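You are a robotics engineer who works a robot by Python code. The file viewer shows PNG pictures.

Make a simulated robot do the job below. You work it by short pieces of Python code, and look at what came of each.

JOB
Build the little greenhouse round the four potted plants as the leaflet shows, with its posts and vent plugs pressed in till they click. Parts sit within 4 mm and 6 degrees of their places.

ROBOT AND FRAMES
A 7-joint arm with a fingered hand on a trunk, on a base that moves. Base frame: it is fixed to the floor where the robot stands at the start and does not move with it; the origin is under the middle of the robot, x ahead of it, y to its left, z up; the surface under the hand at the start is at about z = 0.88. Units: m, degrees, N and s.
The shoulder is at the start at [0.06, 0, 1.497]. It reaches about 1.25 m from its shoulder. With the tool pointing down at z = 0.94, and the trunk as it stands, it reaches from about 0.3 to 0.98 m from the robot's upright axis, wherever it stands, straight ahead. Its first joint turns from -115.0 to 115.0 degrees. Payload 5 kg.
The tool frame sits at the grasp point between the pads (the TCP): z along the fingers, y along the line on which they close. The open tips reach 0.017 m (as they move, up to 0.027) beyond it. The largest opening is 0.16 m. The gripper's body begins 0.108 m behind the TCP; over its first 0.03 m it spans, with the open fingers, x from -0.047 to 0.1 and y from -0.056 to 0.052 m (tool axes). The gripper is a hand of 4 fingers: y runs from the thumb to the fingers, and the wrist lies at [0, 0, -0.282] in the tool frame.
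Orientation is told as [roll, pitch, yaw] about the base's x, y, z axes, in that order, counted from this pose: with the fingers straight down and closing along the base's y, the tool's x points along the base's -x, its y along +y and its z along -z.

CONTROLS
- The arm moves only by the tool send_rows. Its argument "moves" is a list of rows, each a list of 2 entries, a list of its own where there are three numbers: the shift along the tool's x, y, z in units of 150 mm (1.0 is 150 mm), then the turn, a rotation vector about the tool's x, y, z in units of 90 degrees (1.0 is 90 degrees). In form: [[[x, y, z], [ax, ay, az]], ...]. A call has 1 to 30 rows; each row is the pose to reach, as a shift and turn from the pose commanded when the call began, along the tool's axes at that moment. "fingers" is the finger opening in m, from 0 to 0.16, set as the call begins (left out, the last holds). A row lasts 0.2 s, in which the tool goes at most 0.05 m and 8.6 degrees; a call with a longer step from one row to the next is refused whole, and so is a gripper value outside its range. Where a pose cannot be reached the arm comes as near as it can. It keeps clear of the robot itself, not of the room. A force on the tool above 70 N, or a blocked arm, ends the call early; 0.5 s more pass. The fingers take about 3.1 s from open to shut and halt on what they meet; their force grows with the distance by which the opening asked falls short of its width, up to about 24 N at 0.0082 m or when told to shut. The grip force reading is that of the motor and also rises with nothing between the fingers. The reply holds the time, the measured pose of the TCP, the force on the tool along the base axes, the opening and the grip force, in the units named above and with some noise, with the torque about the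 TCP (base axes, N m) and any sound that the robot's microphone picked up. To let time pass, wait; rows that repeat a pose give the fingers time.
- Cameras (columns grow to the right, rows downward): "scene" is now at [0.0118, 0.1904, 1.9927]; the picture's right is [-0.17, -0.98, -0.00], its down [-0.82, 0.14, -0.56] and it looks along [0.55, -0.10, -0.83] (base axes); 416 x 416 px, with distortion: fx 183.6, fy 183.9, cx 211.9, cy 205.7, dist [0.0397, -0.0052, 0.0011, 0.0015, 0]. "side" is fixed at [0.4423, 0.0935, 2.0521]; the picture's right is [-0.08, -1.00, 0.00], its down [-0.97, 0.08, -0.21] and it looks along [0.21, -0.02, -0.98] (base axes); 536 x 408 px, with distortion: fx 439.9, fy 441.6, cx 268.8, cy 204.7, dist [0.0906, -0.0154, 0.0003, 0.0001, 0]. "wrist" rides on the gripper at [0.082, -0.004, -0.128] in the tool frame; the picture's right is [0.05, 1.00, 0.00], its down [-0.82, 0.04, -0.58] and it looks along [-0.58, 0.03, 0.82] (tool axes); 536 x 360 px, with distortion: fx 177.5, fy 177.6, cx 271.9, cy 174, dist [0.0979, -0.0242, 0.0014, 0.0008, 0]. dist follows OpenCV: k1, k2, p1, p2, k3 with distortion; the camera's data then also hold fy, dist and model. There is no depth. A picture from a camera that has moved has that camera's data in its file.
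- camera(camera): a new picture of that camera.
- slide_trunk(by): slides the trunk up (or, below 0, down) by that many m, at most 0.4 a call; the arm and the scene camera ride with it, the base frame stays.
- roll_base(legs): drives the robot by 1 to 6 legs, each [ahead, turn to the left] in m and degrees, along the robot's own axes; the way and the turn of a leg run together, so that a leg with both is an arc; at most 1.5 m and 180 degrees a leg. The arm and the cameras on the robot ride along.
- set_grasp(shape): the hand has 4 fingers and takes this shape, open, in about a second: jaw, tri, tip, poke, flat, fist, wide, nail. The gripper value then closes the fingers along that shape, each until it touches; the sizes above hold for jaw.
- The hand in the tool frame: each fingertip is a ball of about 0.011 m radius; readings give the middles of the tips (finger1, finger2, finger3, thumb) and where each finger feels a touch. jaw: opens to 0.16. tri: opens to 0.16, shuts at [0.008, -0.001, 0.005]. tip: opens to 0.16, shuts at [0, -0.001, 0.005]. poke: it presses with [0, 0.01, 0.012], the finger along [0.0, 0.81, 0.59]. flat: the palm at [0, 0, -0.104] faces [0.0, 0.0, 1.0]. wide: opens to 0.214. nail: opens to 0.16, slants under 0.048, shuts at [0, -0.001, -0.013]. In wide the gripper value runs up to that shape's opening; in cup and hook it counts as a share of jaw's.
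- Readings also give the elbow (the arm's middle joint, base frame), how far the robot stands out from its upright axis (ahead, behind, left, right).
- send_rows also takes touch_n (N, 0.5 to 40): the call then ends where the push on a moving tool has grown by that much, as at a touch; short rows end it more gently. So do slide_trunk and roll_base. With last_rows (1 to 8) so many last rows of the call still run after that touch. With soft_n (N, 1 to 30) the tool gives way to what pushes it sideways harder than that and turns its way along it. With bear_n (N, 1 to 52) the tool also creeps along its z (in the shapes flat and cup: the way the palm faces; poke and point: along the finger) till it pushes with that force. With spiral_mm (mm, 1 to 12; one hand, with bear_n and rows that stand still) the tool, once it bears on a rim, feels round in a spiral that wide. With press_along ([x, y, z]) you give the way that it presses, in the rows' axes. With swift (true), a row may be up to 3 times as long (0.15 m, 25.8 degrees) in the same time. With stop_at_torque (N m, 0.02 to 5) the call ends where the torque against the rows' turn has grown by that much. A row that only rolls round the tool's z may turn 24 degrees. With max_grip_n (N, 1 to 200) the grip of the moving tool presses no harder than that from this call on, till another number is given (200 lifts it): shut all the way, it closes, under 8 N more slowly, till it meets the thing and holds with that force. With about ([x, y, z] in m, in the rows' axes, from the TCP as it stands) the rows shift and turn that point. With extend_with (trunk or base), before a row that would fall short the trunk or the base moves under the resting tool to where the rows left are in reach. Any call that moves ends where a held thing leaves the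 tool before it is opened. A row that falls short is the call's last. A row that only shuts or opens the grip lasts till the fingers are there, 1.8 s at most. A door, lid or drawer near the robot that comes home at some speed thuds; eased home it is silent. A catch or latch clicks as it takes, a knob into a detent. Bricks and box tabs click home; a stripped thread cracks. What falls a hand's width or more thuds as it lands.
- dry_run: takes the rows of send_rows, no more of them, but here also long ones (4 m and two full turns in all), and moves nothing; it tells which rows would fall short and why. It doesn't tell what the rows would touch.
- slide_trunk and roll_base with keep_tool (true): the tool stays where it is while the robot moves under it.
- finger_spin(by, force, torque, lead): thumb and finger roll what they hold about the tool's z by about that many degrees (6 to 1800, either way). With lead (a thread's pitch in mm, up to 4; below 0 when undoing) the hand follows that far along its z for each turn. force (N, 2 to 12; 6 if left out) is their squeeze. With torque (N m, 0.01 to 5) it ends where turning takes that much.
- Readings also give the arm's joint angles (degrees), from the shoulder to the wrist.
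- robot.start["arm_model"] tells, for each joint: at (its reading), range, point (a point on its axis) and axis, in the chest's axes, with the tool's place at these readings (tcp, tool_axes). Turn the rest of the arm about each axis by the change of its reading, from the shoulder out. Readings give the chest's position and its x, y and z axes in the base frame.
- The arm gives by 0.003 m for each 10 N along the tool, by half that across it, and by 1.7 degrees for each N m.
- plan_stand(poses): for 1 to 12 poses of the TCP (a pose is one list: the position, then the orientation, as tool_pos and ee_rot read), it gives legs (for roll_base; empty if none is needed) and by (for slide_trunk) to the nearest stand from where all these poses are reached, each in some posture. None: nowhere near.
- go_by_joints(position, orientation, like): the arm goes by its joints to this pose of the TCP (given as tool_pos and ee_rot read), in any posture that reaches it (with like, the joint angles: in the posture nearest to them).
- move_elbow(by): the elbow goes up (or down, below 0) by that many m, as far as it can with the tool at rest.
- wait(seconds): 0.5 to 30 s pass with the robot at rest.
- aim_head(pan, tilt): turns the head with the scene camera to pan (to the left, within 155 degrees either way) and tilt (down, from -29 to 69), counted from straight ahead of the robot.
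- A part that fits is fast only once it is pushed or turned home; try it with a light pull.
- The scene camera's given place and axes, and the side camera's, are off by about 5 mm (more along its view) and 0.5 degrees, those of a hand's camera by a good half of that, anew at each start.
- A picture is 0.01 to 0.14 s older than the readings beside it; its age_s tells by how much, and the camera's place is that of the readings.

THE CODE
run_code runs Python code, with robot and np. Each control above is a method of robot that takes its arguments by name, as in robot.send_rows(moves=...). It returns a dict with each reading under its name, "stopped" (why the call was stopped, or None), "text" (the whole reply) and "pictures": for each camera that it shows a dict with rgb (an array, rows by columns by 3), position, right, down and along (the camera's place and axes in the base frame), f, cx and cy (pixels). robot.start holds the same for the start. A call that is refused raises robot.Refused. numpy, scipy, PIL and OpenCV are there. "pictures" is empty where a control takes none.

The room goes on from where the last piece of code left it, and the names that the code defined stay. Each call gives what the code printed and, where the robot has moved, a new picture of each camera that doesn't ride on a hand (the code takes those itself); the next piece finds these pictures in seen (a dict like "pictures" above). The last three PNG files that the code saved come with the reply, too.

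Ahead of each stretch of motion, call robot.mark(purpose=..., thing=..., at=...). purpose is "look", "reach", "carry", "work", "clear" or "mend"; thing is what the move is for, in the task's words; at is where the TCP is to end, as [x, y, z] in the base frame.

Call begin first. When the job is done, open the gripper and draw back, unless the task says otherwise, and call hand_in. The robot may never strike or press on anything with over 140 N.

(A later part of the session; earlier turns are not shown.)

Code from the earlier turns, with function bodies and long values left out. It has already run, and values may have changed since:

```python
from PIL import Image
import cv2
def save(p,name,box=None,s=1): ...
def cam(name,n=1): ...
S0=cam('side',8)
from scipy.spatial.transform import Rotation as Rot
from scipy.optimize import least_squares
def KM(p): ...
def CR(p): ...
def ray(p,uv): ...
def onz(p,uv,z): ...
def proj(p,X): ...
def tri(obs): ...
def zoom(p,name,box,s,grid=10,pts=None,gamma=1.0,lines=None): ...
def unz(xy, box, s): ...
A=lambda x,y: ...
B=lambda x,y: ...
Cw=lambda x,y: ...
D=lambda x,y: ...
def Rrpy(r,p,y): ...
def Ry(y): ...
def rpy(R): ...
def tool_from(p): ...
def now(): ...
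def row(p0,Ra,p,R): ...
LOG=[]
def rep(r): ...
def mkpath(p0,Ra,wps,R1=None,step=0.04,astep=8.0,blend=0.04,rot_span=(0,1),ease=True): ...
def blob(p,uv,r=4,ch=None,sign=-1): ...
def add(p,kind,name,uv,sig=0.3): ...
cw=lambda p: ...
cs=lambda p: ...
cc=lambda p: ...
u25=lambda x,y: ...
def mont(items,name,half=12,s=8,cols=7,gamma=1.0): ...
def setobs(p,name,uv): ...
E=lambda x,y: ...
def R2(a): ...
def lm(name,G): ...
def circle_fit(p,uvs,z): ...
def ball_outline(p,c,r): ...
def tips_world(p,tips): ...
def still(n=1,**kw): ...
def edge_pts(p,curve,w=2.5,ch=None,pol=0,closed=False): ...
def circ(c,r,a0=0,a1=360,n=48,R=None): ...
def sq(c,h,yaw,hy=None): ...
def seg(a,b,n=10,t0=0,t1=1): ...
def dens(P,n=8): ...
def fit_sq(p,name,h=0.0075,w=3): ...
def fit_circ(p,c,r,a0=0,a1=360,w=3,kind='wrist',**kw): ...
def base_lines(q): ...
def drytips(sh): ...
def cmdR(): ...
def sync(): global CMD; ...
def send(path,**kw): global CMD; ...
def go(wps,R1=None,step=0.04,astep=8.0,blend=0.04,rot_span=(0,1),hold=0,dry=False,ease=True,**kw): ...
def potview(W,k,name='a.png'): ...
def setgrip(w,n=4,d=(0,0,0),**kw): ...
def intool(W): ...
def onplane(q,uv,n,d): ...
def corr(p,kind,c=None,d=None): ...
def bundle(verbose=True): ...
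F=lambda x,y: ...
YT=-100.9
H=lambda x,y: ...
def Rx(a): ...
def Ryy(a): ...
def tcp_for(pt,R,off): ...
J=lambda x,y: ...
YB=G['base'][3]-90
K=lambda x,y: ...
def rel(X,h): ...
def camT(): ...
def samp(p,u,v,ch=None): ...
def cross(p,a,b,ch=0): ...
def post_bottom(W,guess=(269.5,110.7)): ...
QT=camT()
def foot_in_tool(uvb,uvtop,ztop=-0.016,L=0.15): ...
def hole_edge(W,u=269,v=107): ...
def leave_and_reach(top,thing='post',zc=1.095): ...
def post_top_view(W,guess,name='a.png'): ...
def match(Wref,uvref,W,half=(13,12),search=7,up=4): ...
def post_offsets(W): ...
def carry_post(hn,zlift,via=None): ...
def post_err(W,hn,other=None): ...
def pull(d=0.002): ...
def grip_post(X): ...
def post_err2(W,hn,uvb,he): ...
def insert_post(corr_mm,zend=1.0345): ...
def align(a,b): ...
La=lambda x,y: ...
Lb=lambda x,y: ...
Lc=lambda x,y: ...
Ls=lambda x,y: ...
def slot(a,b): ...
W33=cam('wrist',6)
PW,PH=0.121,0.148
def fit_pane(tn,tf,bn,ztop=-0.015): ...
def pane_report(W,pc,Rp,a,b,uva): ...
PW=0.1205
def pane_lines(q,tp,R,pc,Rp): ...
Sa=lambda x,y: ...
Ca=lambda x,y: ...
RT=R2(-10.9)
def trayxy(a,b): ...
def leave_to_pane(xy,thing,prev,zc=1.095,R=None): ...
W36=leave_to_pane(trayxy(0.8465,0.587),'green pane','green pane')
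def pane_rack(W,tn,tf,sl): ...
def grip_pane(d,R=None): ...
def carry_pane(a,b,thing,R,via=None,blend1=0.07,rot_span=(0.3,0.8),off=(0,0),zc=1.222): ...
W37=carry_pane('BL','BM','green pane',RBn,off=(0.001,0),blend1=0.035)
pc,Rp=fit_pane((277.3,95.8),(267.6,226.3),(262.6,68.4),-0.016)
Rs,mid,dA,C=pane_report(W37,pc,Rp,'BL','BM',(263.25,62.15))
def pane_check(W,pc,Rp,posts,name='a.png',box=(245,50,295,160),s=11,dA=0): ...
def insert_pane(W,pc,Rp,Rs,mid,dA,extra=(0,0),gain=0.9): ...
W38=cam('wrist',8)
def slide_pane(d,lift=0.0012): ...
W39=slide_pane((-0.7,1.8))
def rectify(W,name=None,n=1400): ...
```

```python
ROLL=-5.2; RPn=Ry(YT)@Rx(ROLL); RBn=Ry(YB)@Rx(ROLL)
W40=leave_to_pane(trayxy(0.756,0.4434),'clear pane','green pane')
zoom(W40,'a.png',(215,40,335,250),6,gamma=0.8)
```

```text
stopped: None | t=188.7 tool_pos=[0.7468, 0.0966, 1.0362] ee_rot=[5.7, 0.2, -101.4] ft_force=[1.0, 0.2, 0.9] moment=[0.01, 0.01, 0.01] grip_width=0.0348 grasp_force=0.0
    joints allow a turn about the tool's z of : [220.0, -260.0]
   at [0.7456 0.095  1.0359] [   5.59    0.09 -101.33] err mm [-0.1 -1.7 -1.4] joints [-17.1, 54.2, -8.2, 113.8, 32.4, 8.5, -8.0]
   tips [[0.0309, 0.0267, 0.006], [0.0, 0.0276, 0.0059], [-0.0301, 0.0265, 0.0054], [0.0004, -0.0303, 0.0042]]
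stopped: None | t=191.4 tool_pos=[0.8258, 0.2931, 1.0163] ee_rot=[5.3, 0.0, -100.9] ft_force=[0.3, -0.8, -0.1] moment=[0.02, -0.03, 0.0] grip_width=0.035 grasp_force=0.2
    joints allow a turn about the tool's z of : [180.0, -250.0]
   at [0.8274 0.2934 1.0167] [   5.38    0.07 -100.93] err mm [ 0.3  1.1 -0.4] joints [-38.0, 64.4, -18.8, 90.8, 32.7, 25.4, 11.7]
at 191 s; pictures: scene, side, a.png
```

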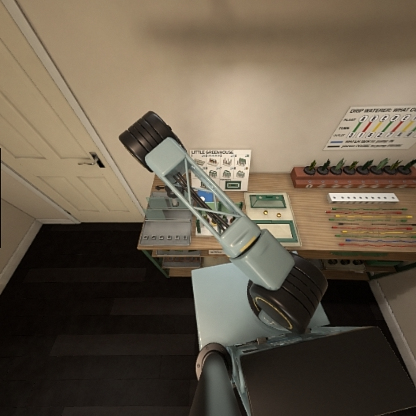

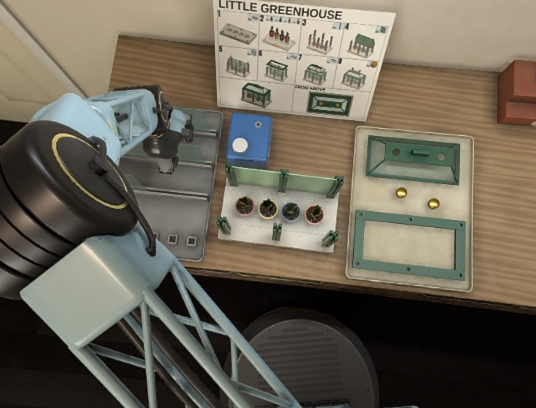

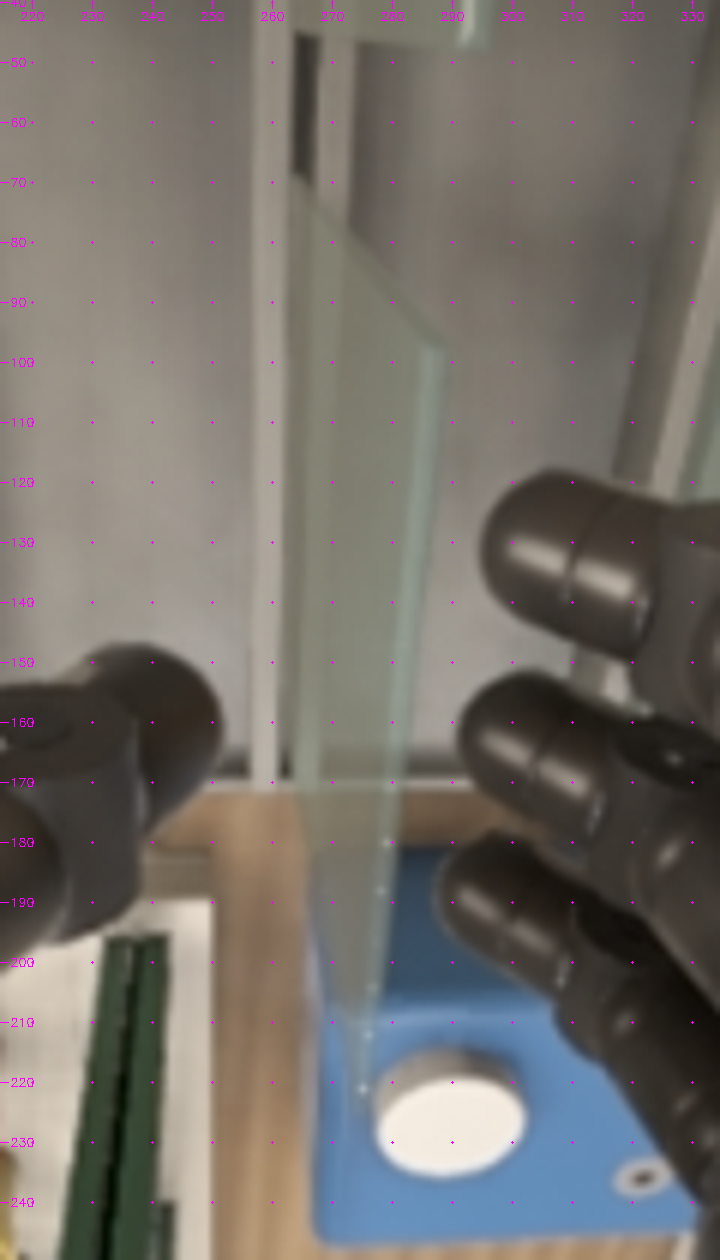

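```python
def grip_pane(d,R=None):
    R=RPn if R is None else R
    p=CMD[0].copy(); d=RT@[d[0]*1e-3,d[1]*1e-3,0]
    r=send([(p+d*f+[0,0,dz],R) for f,dz in ((0.6,0.0001),(1,0.0002),(1,0.0003),(1,0.0004),(1,0.0005),(1,0.0006))],fingers=0.0,max_grip_n=14); print(r['fingertips'])
    assert r.get('touch') and r['touch'][1] and r['touch'][3]
T,S=pane_rack(W40,(287.2,97.2),(274.6,226.3),(265.5,60))
grip_pane((max(-2.5,min(2.5,0.6*(S[0]+1.0))),T[1]*0.5))
REn=Ry(YB+90)@Rx(ROLL)
W41=carry_pane('FR','BR','clear pane',REn,off=(0,0.0005),blend1=0.05,rot_span=(0.28,0.92))
zoom(W41,'a.png',(215,40,335,250),6,gamma=0.8); zoom(W41,'b.png',(250,50,295,105),20,gamma=0.8,grid=5)
```

```text
top rel tool [ 5.1 -1.2 15.8] len 121.5 slot rel tool [  -0.7   70.1 -107.7]  abs slot 0.7563425538824042
stopped: None | t=194.4 tool_pos=[0.8267, 0.2909, 1.018] ee_rot=[5.3, 0.1, -100.9] ft_force=[-0.2, -0.7, -0.4] moment=[0.02, 0.03, 0.01] grip_width=0.0 grasp_force=14.3
    touch : [[0.03, 0.0017, 0.0052], [0.0003, 0.001, 0.0047], [-0.0303, 0.0004, 0.0049], [0.0001, -0.0015, 0.0055]]
    joints allow a turn about the tool's z of : [180.0, -250.0]
   at [0.8272 0.2921 1.0174] [   5.34   -0.01 -100.96] err mm [-0.1  0.5 -0.3] joints [-37.8, 64.3, -18.7, 90.9, 32.6, 25.3, 11.5]
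[[0.03, 0.0084, 0.0067], [0.0, 0.0101, 0.0062], [-0.0303, 0.0099, 0.0058], [0.0002, -0.0118, 0.0039]]
22
stopped: None | t=199.1 tool_pos=[0.639, -0.0784, 1.2029] ee_rot=[5.2, 0.1, -11.6] ft_force=[-0.7, 0.5, 0.5] moment=[-0.03, 0.02, -0.05] grip_width=0.0 grasp_force=13.9
    touch : [[0.0301, -0.0006, 0.005], [-0.0001, 0.0009, 0.0051], [-0.0302, 0.0009, 0.0054], [0.0, -0.0026, 0.0044]]
    joints allow a turn about the tool's z of : [330.0, -140.0]
   at [ 0.6395 -0.0786  1.2016] [  5.31   0.19 -11.75] err mm [ 0.4  0.5 -2. ] joints [19.1, 31.1, 7.6, 129.9, 4.1, 19.5, -94.6]
[[0.03, 0.0084, 0.0067], [0.0, 0.0101, 0.0062], [-0.0303, 0.0099, 0.0058], [0.0002, -0.0118, 0.0039]]
at 199 s; pictures: scene, side, a.png, b.png
```

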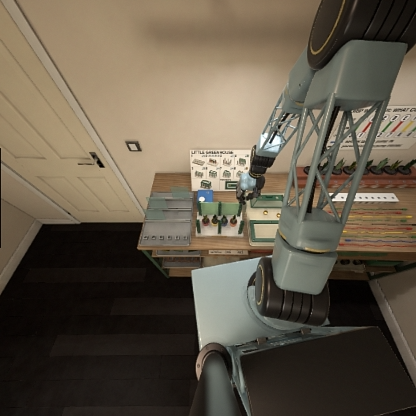

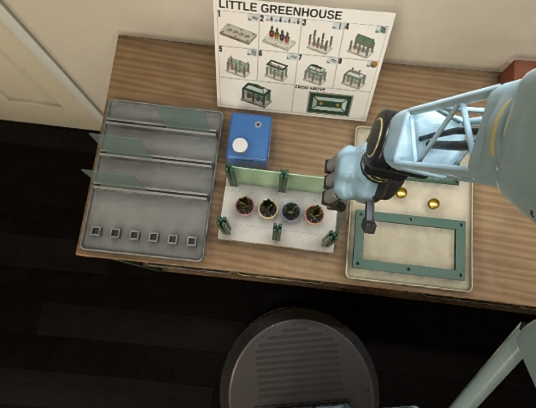

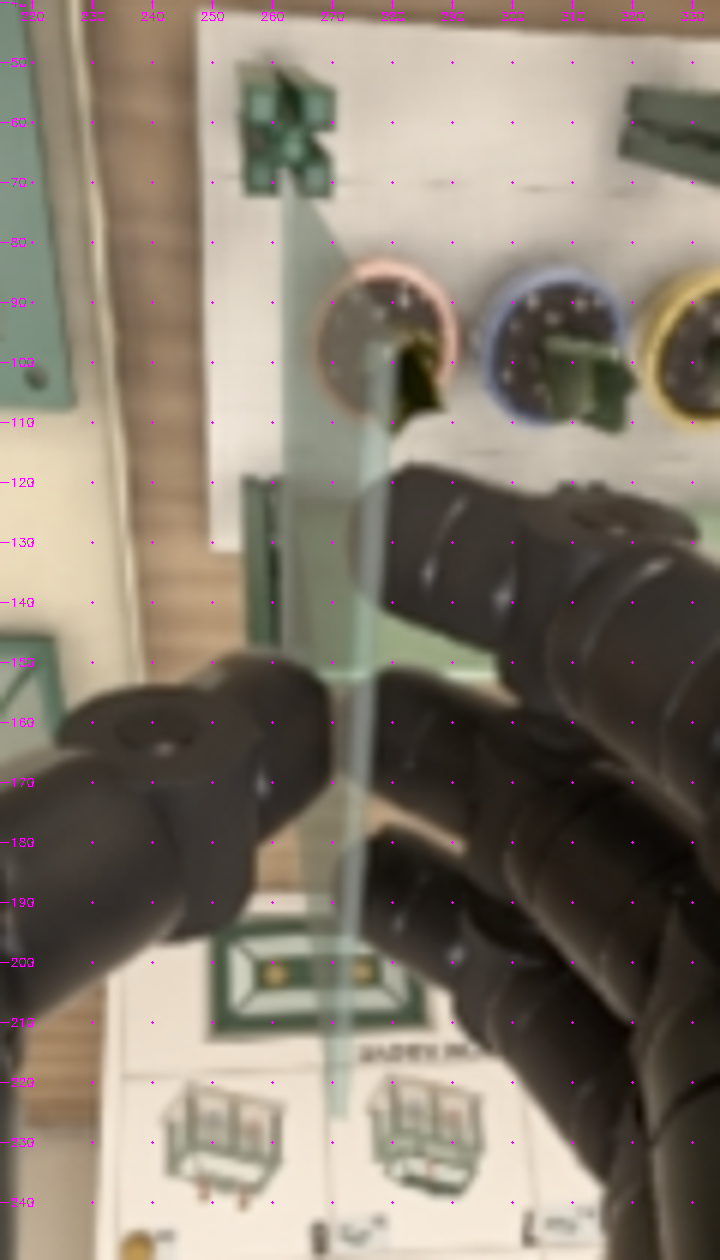

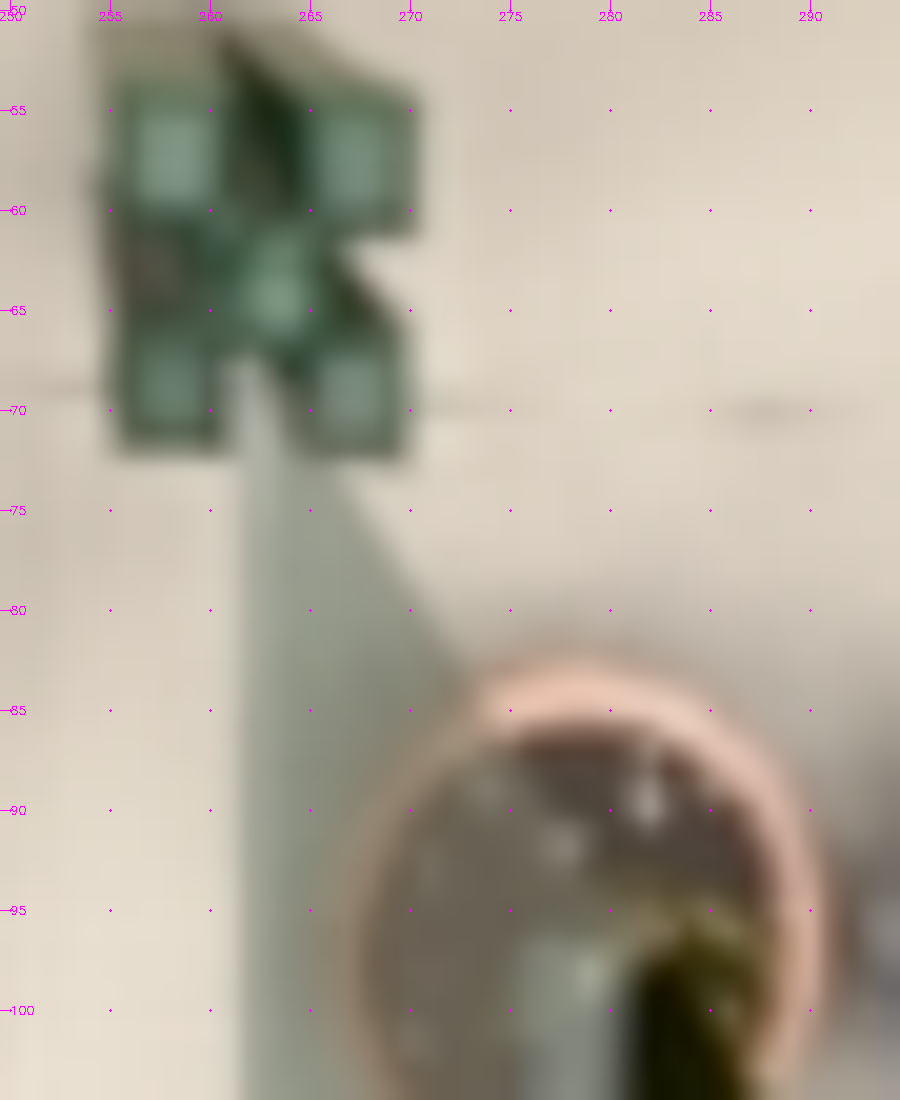

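```python
def left_edge(W,rows,u0,half=2.5):
    return np.array([cross(W,(u0-half,v),(u0+half,v),0) for v in rows])
def fit_pane2(tn,tf,edge,bnrow=None,ztop=-0.016):
    def f(x):
        R=Rot.from_rotvec(x[3:]).as_matrix()
        X=np.array([[PW/2,0,0],[-PW/2,0,0]])@R.T+x[:3]
        E=proj(QT,seg([PW/2,-0.0015,PH],[-PW/2,-0.0015,PH],12)@R.T+x[:3])
        ue=np.interp(edge[:,1],E[:,1],E[:,0])
        return np.r_[((proj(QT,X)-np.array([tn,tf]))/0.3).ravel(),(ue-edge[:,0])/0.4,(x[2]-ztop)/0.001,x[4]/np.radians(0.15),[] if bnrow is None else (E[0,1]-bnrow)/0.6]
    s=least_squares(f,[0,0,ztop,0.09,0,0]); R=Rot.from_rotvec(s.x[3:]).as_matrix()
    print('pane in tool: top centre mm',(s.x[:3]*1e3).round(1),'rot deg',np.degrees(s.x[3:]).round(2),'res',s.fun.round(1))
    return s.x[:3],R
ed=left_edge(W41,(76,82,88,94,100,106,112),261.5); print(ed[:,0])
pc,Rp=fit_pane2((278.3,96.3),(270.8,226),ed)
Rs,mid,dA,C=pane_report(W41,pc,Rp,'FR','BR',(262.7,63.2))
pane_check(W41,pc,Rp,('FR','BR'),dA=dA)
```

```text
[261.6667 261.6667 261.5417 261.625  261.5833 261.625  261.625 ]
pane in tool: top centre mm [ -0.2   1.9 -16.3] rot deg [ 6.02 -0.01 -0.76] res [-0.   0.   0.  -0.1  0.  -0.   0.3 -0.   0.  -0.1 -0.2 -0.3 -0.1]
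{'bn': array([ 60.2,  -0.4, -16.5]), 'bf': array([-60.3,   1.4, -16.2]), 'tn': array([  59.8,    1.5, -164.5]), 'tf': array([ -60.7,    3.2, -164.2])} near post seen off by [-0.7  0.1  0. ]
pane rot vs slot [ 0.71  0.14 -0.83]
at 199 s; pictures: a.png
```

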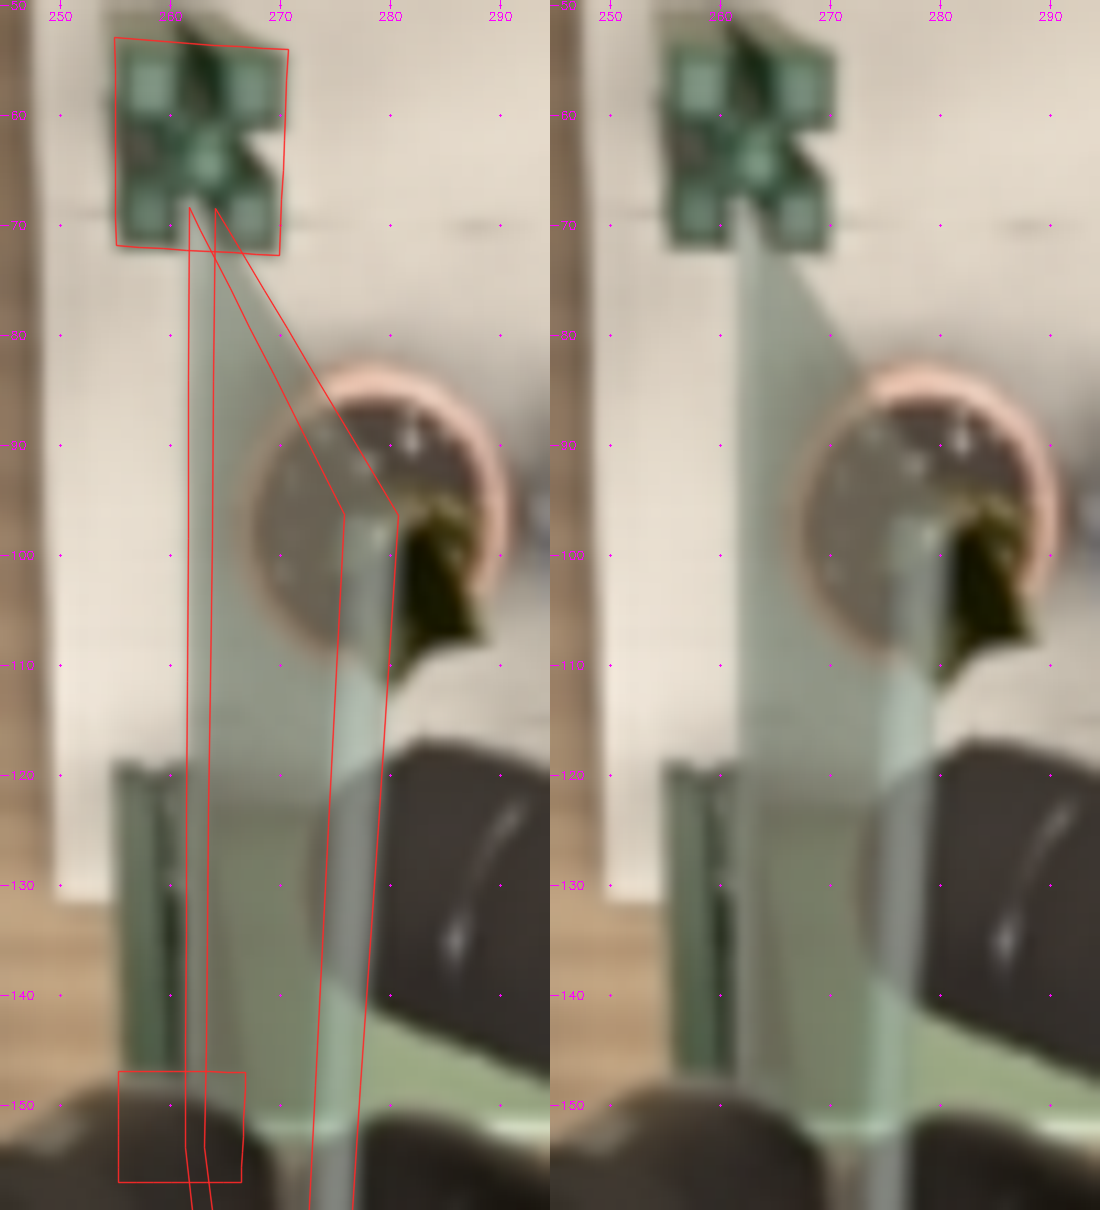

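```python
W42=insert_pane(W41,pc,Rp,Rs,mid,dA,(0,0.2))
zoom(W42,'a.png',(215,40,335,250),6,gamma=0.8)
```

```text
bottom err mm [  0.6   0.4 -16.3] shift [-0.1 -1.7  0. ] [  5.84  -0.12 -12.57]
stopped: stopped in row 5: the force on the tool changed by as much as was asked; the commanded pose now lies on the row's line, as far along as the tool got | t=200.6 tool_pos=[0.6365, -0.0789, 1.1969] ee_rot=[5.9, 0.0, -12.3] ft_force=[1.6, -0.4, 0.6] moment=[-0.01, -0.01, -0.01] grip_width=0.0 grasp_force=14.1
    touch : [[0.0294, 0.0003, 0.0045], [-0.0005, 0.0008, 0.0044], [-0.0307, 0.0008, 0.0048], [0.0001, -0.0016, 0.0056]]
    joints allow a turn about the tool's z of : [330.0, -140.0]
    stopped in row 5 : the force on the tool changed by as much as was asked; the commanded pose now lies on the row's line, as far along as the tool got
   sync cmd [ 0.6388 -0.0809  1.1967] [  5.84  -0.14 -12.57]  meas-cmd mm [-1.3 -0.4 -0.6] [-0.11  0.21  0.16]
   at [ 0.6376 -0.0813  1.1961] [  5.73   0.07 -12.41] err mm [-1.3 -0.4 -0.6] joints [20.1, 31.8, 8.3, 130.0, 4.5, 18.6, -94.8]
[[0.03, 0.0084, 0.0067], [0.0, 0.0101, 0.0062], [-0.0303, 0.0099, 0.0058], [0.0002, -0.0118, 0.0039]]
at 201 s; pictures: scene, side, a.png
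```

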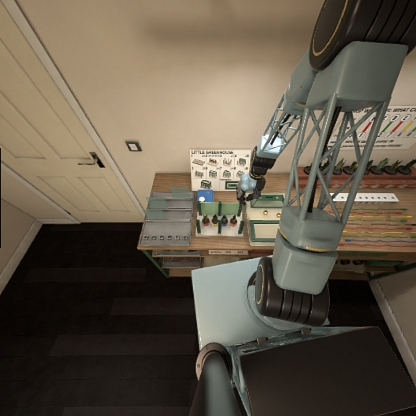

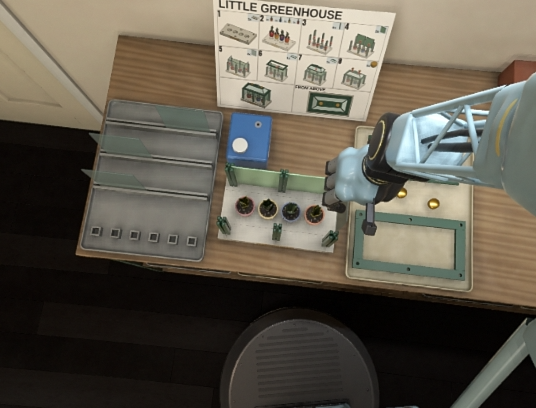

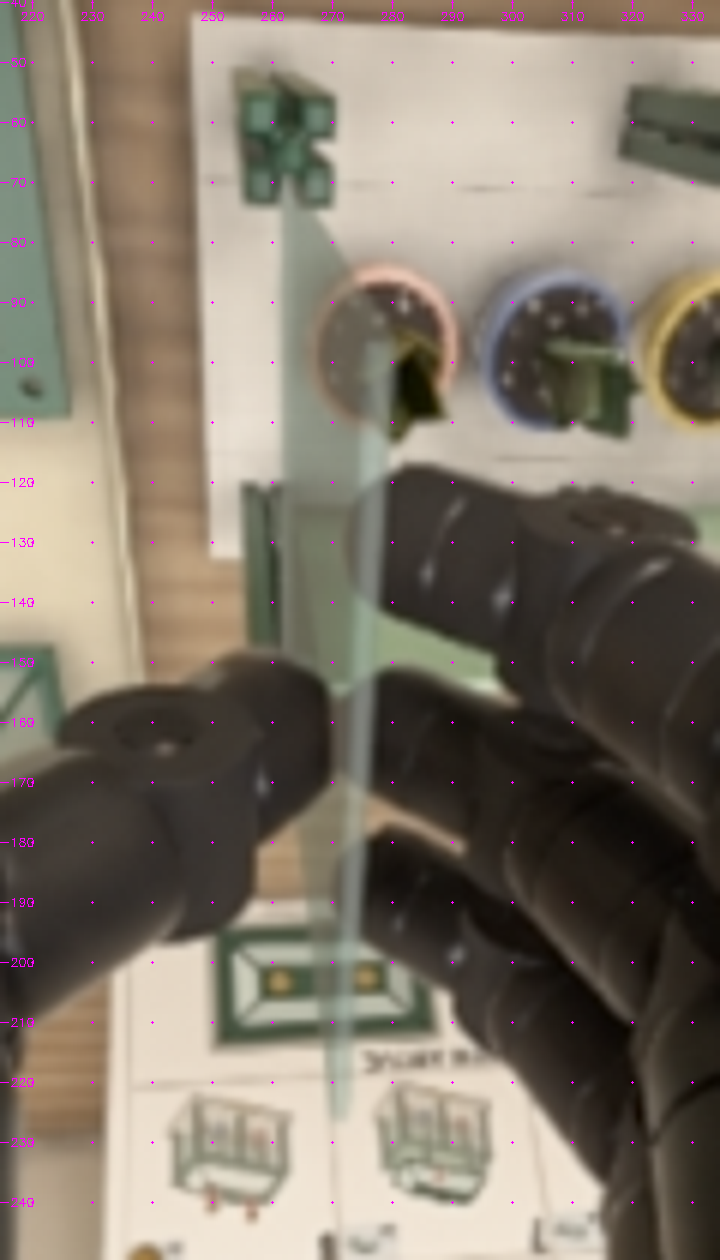

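```python
W42=cam('wrist',6)
zoom(W42,'b.png',(250,50,295,105),16,gamma=0.8,grid=5)
Rs,mid,dA,C=pane_report(W42,pc,Rp,'FR','BR',(262.7,64.7))
```

```text
{'bn': array([ 61.3,  -1.8, -10.8]), 'bf': array([-59.2,  -1.4, -10.8]), 'tn': array([  61.2,   -1. , -158.8]), 'tf': array([ -59.3,   -0.7, -158.8])} near post seen off by [-0.8 -1.5  0. ]
pane rot vs slot [ 0.3   0.02 -0.17]
at 201 s; pictures: b.png
```

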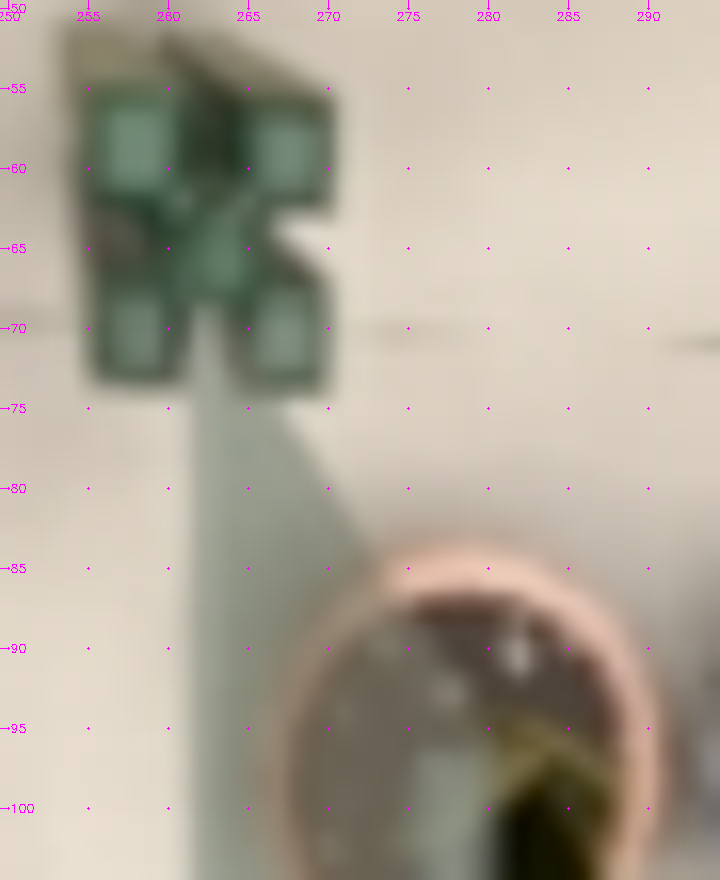

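```python
def slide_pane(d,lift=0.0012,slow=(0.001,0.003,0.006)):
    p=CMD[0]+Rs@[d[0]*1e-3,d[1]*1e-3,0]; Rn=CMD[1]
    zs=[p[2]+lift,p[2]+lift*0.5-0.0002]+[p[2]-x for x in slow]; zs+=list(np.linspace(zs[-1],1.040,15)[1:])+[1.037,1.035,1.033]
    r=send([((p[0],p[1],z),Rn) for z in zs],touch_n=4); print(r['fingertips'])
    return cam('wrist',4)
W43=slide_pane((-1.5,0.1),0.0,(0.002,0.005,0.008,0.011,0.014,0.018))
zoom(W43,'a.png',(215,40,335,250),6,gamma=0.8)
```

```text
stopped: stopped in row 17: the force on the tool changed by as much as was asked; the commanded pose now lies on the row's line, as far along as the tool got | t=206.2 tool_pos=[0.6409, -0.0813, 1.1017] ee_rot=[5.7, -0.2, -12.4] ft_force=[-3.6, 1.1, -0.6] moment=[0.0, 0.06, 0.0] grip_width=0.0 grasp_force=13.8
    touch : [[0.0299, -0.0003, 0.0047], [0.0001, 0.0014, 0.0046], [-0.0307, 0.0012, 0.0055], [0.0, -0.0023, 0.0044]]
    joints allow a turn about the tool's z of : [330.0, -150.0]
    stopped in row 17 : the force on the tool changed by as much as was asked; the commanded pose now lies on the row's line, as far along as the tool got
   sync cmd [ 0.6404 -0.0811  1.1017] [  5.84  -0.14 -12.57]  meas-cmd mm [ 0.2 -1.  -0.7] [-0.01 -0.02  0.2 ]
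   at [ 0.6406 -0.0821  1.101 ] [  5.83  -0.16 -12.37] err mm [ 0.2 -1.  -0.7] joints [20.1, 43.8, 7.9, 127.8, 2.6, 8.7, -94.4]
[[0.03, 0.0084, 0.0067], [0.0, 0.0101, 0.0062], [-0.0303, 0.0099, 0.0058], [0.0002, -0.0118, 0.0039]]
at 206 s; pictures: scene, side, a.png
```

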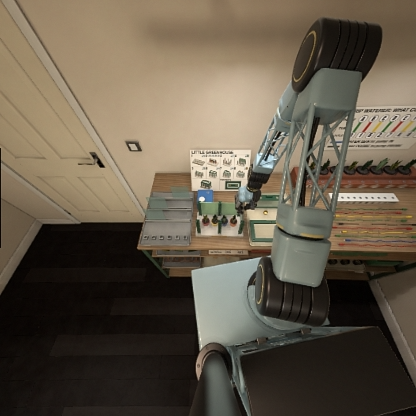

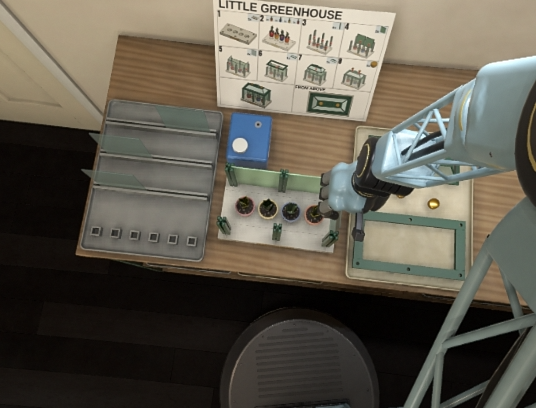

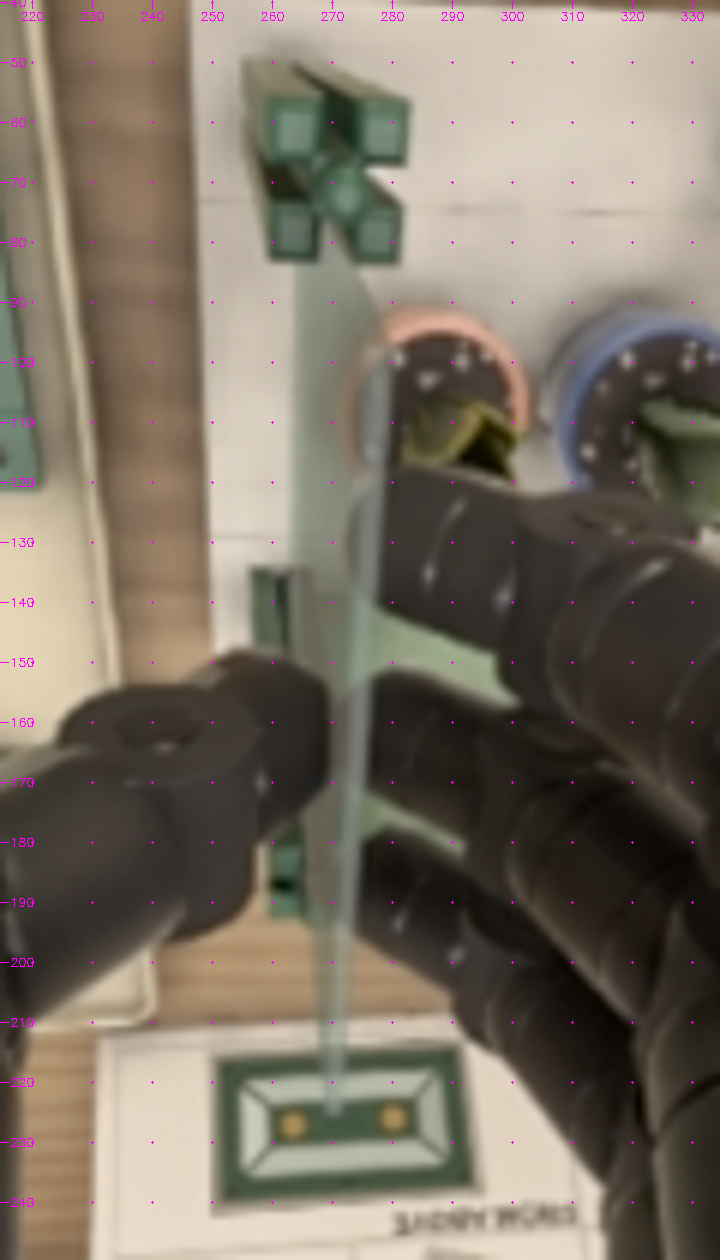

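```python
p=CMD[0]+np.array([-0.0013,0.0008,0]); Rn=CMD[1]
zs=list(np.linspace(p[2]-0.004,1.040,8))+[1.037,1.035,1.033]
r=send([((p[0],p[1],z),Rn) for z in zs],touch_n=5.5)
W43=cam('wrist',4); zoom(W43,'a.png',(215,40,335,250),6,gamma=0.8)
```

```text
stopped: stopped in row 11: the force on the tool changed by as much as was asked; the commanded pose now lies on the row's line, as far along as the tool got | t=209.8 tool_pos=[0.6403, -0.0786, 1.0368] ee_rot=[5.7, -0.3, -12.4] ft_force=[1.0, -0.8, 1.6] moment=[0.01, 0.05, 0.04] grip_width=0.0 grasp_force=13.8
    touch : [[0.0296, 0.0004, 0.0053], [-0.0001, 0.0009, 0.0054], [-0.0301, 0.0005, 0.0042], [-0.0004, -0.0014, 0.0048]]
    joints allow a turn about the tool's z of : [340.0, -150.0]
    stopped in row 11 : the force on the tool changed by as much as was asked; the commanded pose now lies on the row's line, as far along as the tool got
   sync cmd [ 0.639  -0.0803  1.0377] [  5.84  -0.14 -12.57]  meas-cmd mm [ 1.2  0.  -1.4] [ 0.01 -0.15  0.04]
   at [ 0.6402 -0.0803  1.0363] [  5.85  -0.29 -12.53] err mm [ 1.2  0.  -1.4] joints [19.5, 51.8, 7.3, 125.4, 1.3, 3.0, -93.7]
at 210 s; pictures: scene, side, a.png
```

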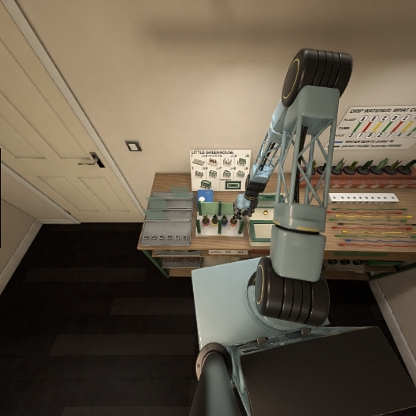

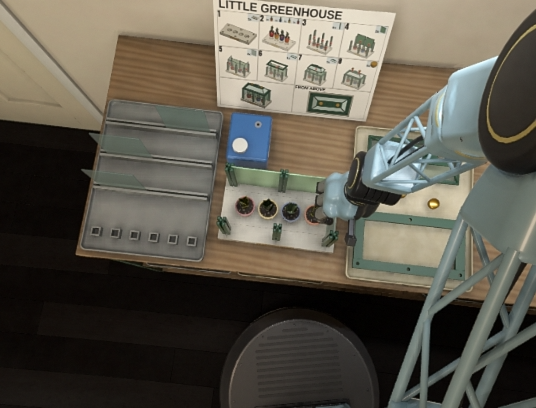

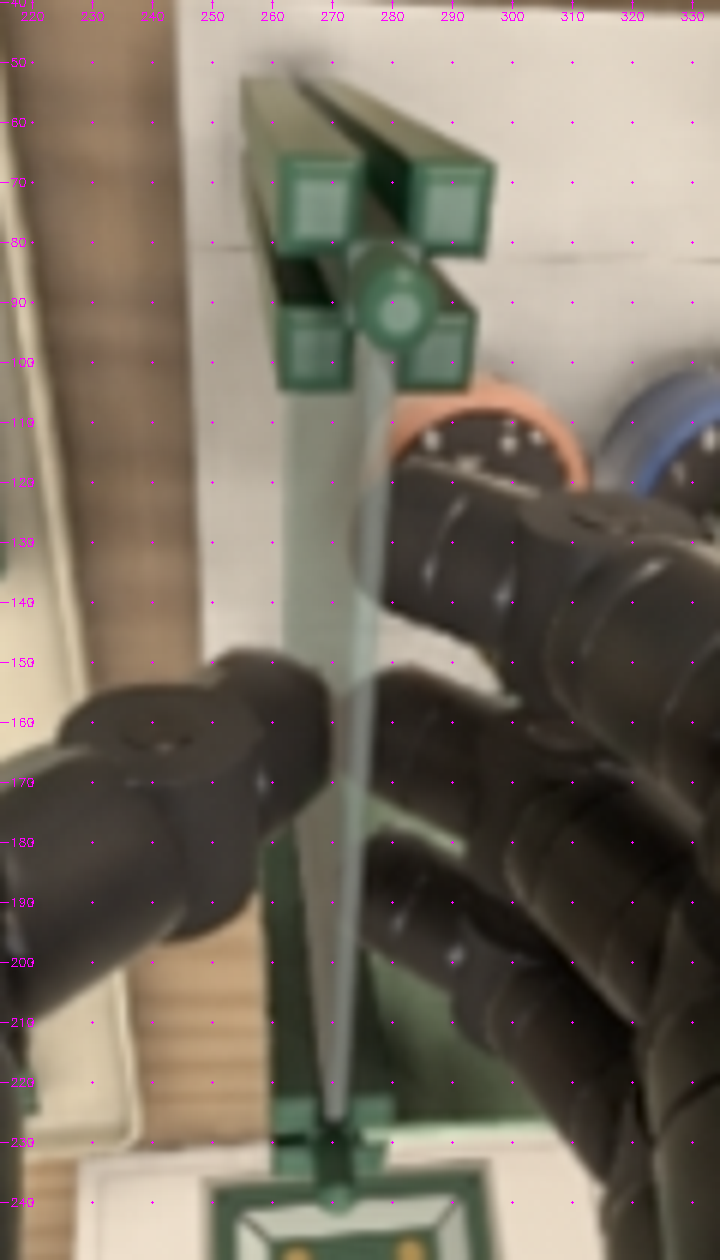

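```python
ROLL=-5.6; RPn=Ry(YT)@Rx(ROLL); RBn=Ry(YB)@Rx(ROLL); REn=Ry(YB+90)@Rx(ROLL)
OFFN=np.array([0,-0.0010,0.005])
W44=leave_to_pane(trayxy(0.6662,0.5875),'clear pane','clear pane',zc=1.10)
zoom(W44,'a.png',(215,40,335,250),6,gamma=0.8)
```

```text
stopped: None | t=211.7 tool_pos=[0.6398, -0.08, 1.038] ee_rot=[5.7, -0.3, -12.4] ft_force=[0.3, 0.2, -0.4] moment=[0.02, 0.0, 0.0] grip_width=0.0329 grasp_force=0.0
    joints allow a turn about the tool's z of : [340.0, -150.0]
   at [ 0.6411 -0.0805  1.0367] [  5.9   -0.37 -12.34] err mm [ 2.1 -0.2 -1.5] joints [19.7, 51.7, 7.4, 125.4, 1.2, 3.0, -93.8]
   tips [[0.0295, 0.0267, 0.007], [0.0001, 0.0285, 0.0067], [-0.0299, 0.0268, 0.0058], [0.0002, -0.0293, 0.0039]]
stopped: None | t=216.0 tool_pos=[0.7648, 0.4525, 1.0176] ee_rot=[5.4, -0.1, -101.1] ft_force=[0.6, -0.8, 0.2] moment=[-0.03, 0.01, -0.02] grip_width=0.0333 grasp_force=0.0
    joints allow a turn about the tool's z of : [170.0, -260.0]
   at [0.7649 0.4533 1.016 ] [   5.35   -0.06 -101.02] err mm [-0.9  2.5 -1.1] joints [-58.6, 69.8, -31.3, 85.2, 47.2, 34.4, 17.6]
at 216 s; pictures: scene, side, a.png
```

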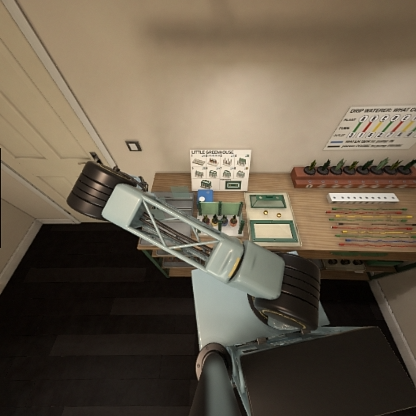

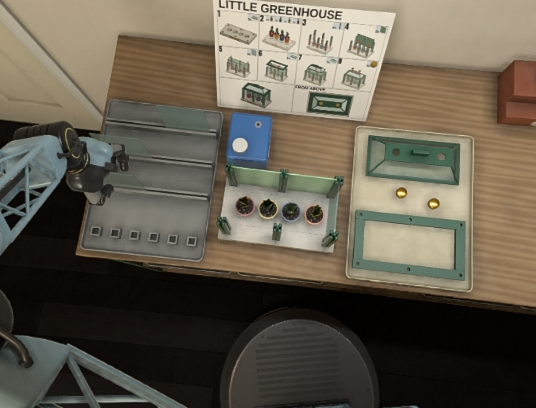

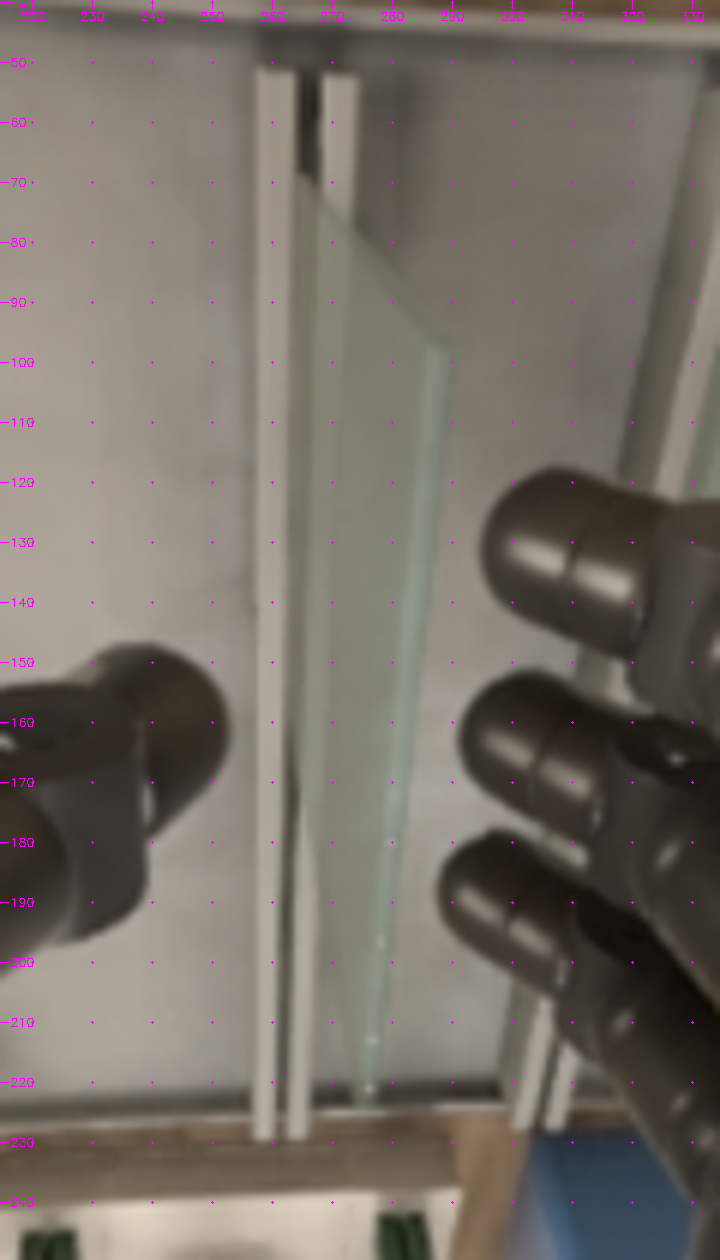

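```python
T,S=pane_rack(W44,(288.0,97.2),(275.2,226.3),(266.1,60))
grip_pane((max(-2.5,min(2.5,0.6*(S[0]+1.0))),T[1]*0.5))
W45=carry_pane('FM','FR','clear pane',RBn,off=(0.0,0.0),blend1=0.11)
zoom(W45,'a.png',(215,40,335,250),6,gamma=0.8); zoom(W45,'b.png',(250,50,295,105),20,gamma=0.8,grid=5)
```

```text
top rel tool [ 5.5 -0.7 16.5] len 121.0 slot rel tool [  -0.    69.9 -107. ]  abs slot 0.665347180552631
stopped: None | t=218.5 tool_pos=[0.7648, 0.4511, 1.0161] ee_rot=[5.4, 0.0, -101.1] ft_force=[0.3, -0.4, -0.3] moment=[-0.02, 0.0, -0.06] grip_width=0.0001 grasp_force=14.2
    touch : [[0.0301, -0.001, 0.0054], [0.0001, 0.0001, 0.006], [-0.0297, -0.0002, 0.0048], [0.0003, -0.0032, 0.0045]]
    joints allow a turn about the tool's z of : [170.0, -260.0]
   at [0.766  0.4508 1.0167] [   5.45    0.04 -101.24] err mm [-0.3  0.4 -1. ] joints [-58.5, 69.8, -31.2, 85.3, 47.3, 34.4, 17.5]
[[0.0296, 0.0082, 0.0063], [-0.0002, 0.008, 0.006], [-0.0299, 0.0088, 0.006], [0.0, -0.0127, 0.0035]]
21
stopped: None | t=223.1 tool_pos=[0.5883, -0.0046, 1.2033] ee_rot=[5.7, -0.1, -101.9] ft_force=[0.1, 0.1, -1.1] moment=[-0.02, 0.03, 0.0] grip_width=0.0001 grasp_force=14.2
    touch : [[0.0298, -0.0018, 0.0043], [0.0006, -0.0009, 0.0058], [-0.0311, 0.0005, 0.005], [-0.0002, -0.0023, 0.0047]]
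    joints allow a turn about the tool's z of : [230.0, -250.0]
   at [ 0.5903 -0.0042  1.2024] [   5.72   -0.06 -102.01] err mm [ 1.2 -0.6 -1.2] joints [-19.4, 28.3, -21.2, 140.9, 51.9, 10.8, -37.9]
[[0.0298, 0.0075, 0.006], [0.0001, 0.0093, 0.0071], [-0.0299, 0.0088, 0.006], [0.0, -0.0127, 0.0035]]
at 223 s; pictures: scene, side, a.png, b.png
```

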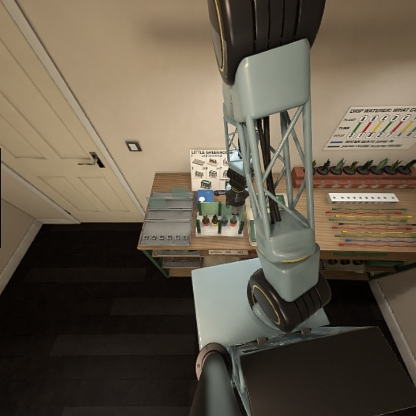

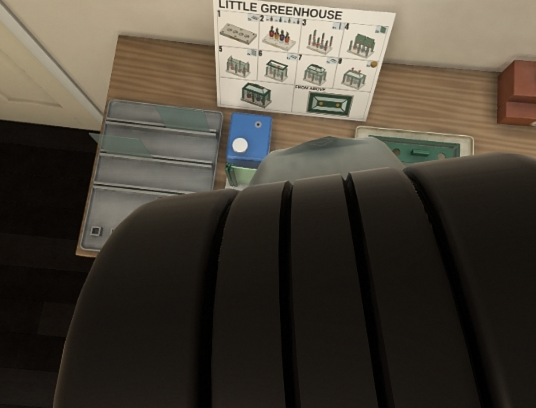

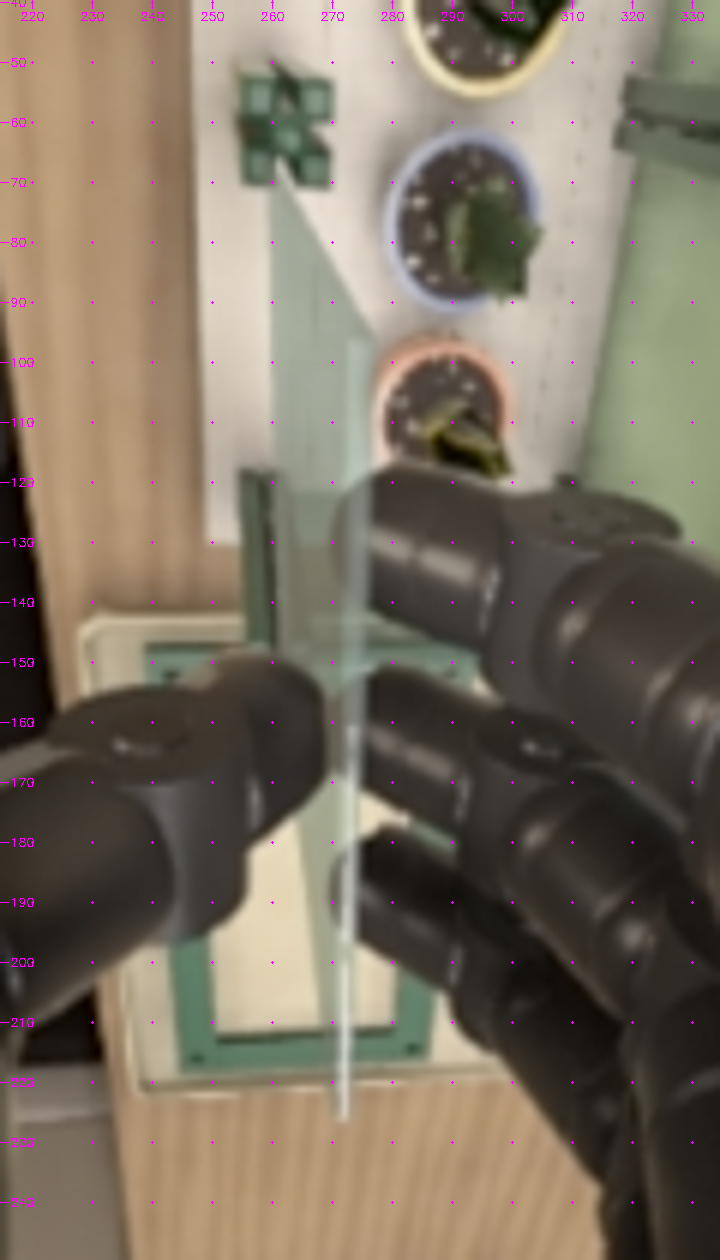

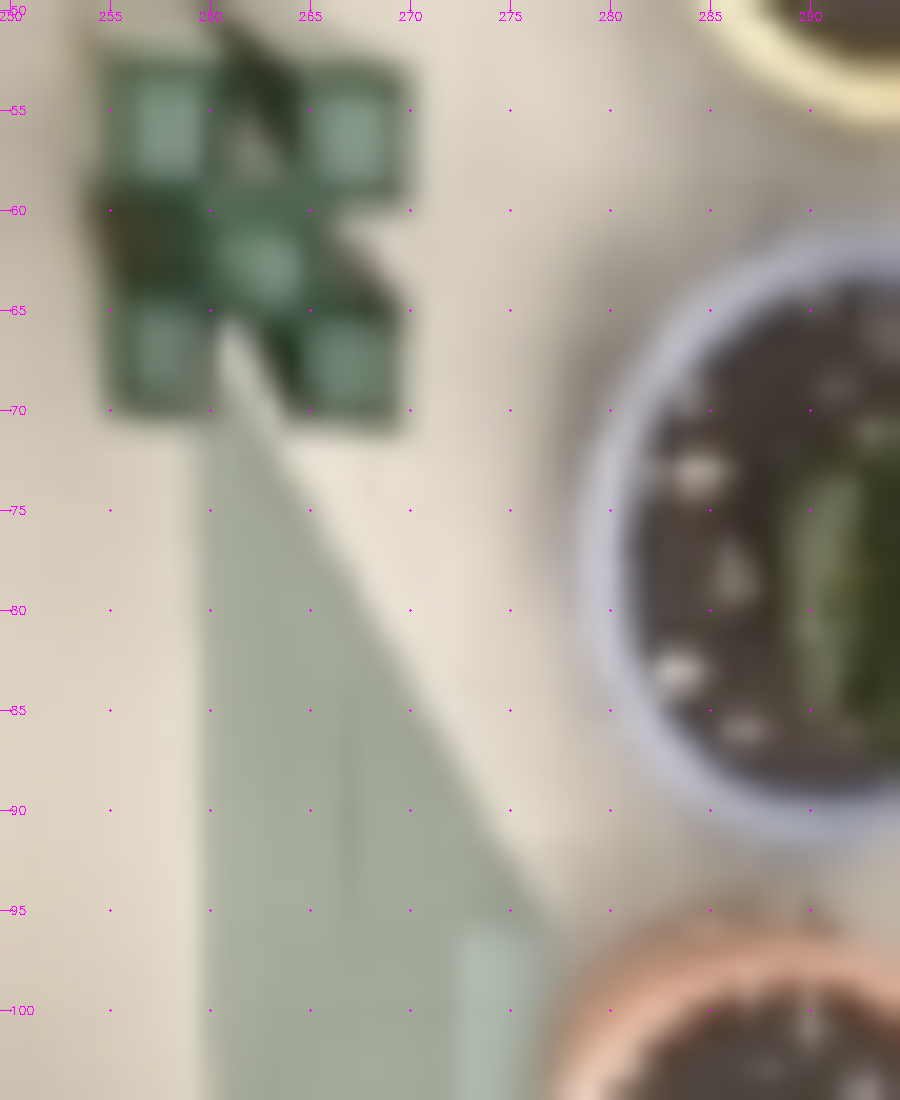

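```python
for l in LOG:
    if 'elbow' in l:
        d=np.linalg.norm(np.array(l['elbow'])-S0['position'])
        if d<0.27: print(l['t'],l['elbow'],round(d,3))
ed=left_edge(W45,(76,82,88,94,100,106,112),259.7); print(ed[:,0])
pc,Rp=fit_pane2((274.8,95.8),(271.6,226.4),ed)
Rs,mid,dA,C=pane_report(W45,pc,Rp,'FM','FR',(262.3,61.75))
pane_check(W45,pc,Rp,('FM','FR'),dA=dA)
zoom(robot.start['pictures']['scene'],'b.png',(0,0,416,416),2.5,grid=0)
```

```text
155.8 [0.4726, 0.0522, 1.8859] 0.174
157.2 [0.4846, 0.0527, 1.8765] 0.185
176.8 [0.4655, 0.1431, 1.8659] 0.194
179.0 [0.4747, 0.1425, 1.8577] 0.203
199.1 [0.4418, -0.0906, 1.9038] 0.236
200.6 [0.443, -0.0956, 1.8975] 0.244
223.1 [0.4207, 0.0727, 1.9171] 0.138
[259.2833 259.575  259.6167 259.6583 259.7417 259.9917 260.2833]
pane in tool: top centre mm [  0.1   1.2 -17. ] rot deg [ 6.44 -0.03 -2.14] res [ 0.   0.2 -0.  -0.4  0.  -0.3 -0.1  0.2  0.4  0.1 -0.3 -1.  -0.2]
{'bn': array([ 59.5,  -2.6, -17.5]), 'bf': array([-61. ,   1.5, -17.9]), 'tn': array([  60. ,   -0.7, -165.5]), 'tf': array([ -60.4,    3.3, -165.9])} near post seen off by [-0.   0.7  0. ]
pane rot vs slot [ 0.72 -0.2  -1.94]
at 223 s; pictures: a.png, b.png
```

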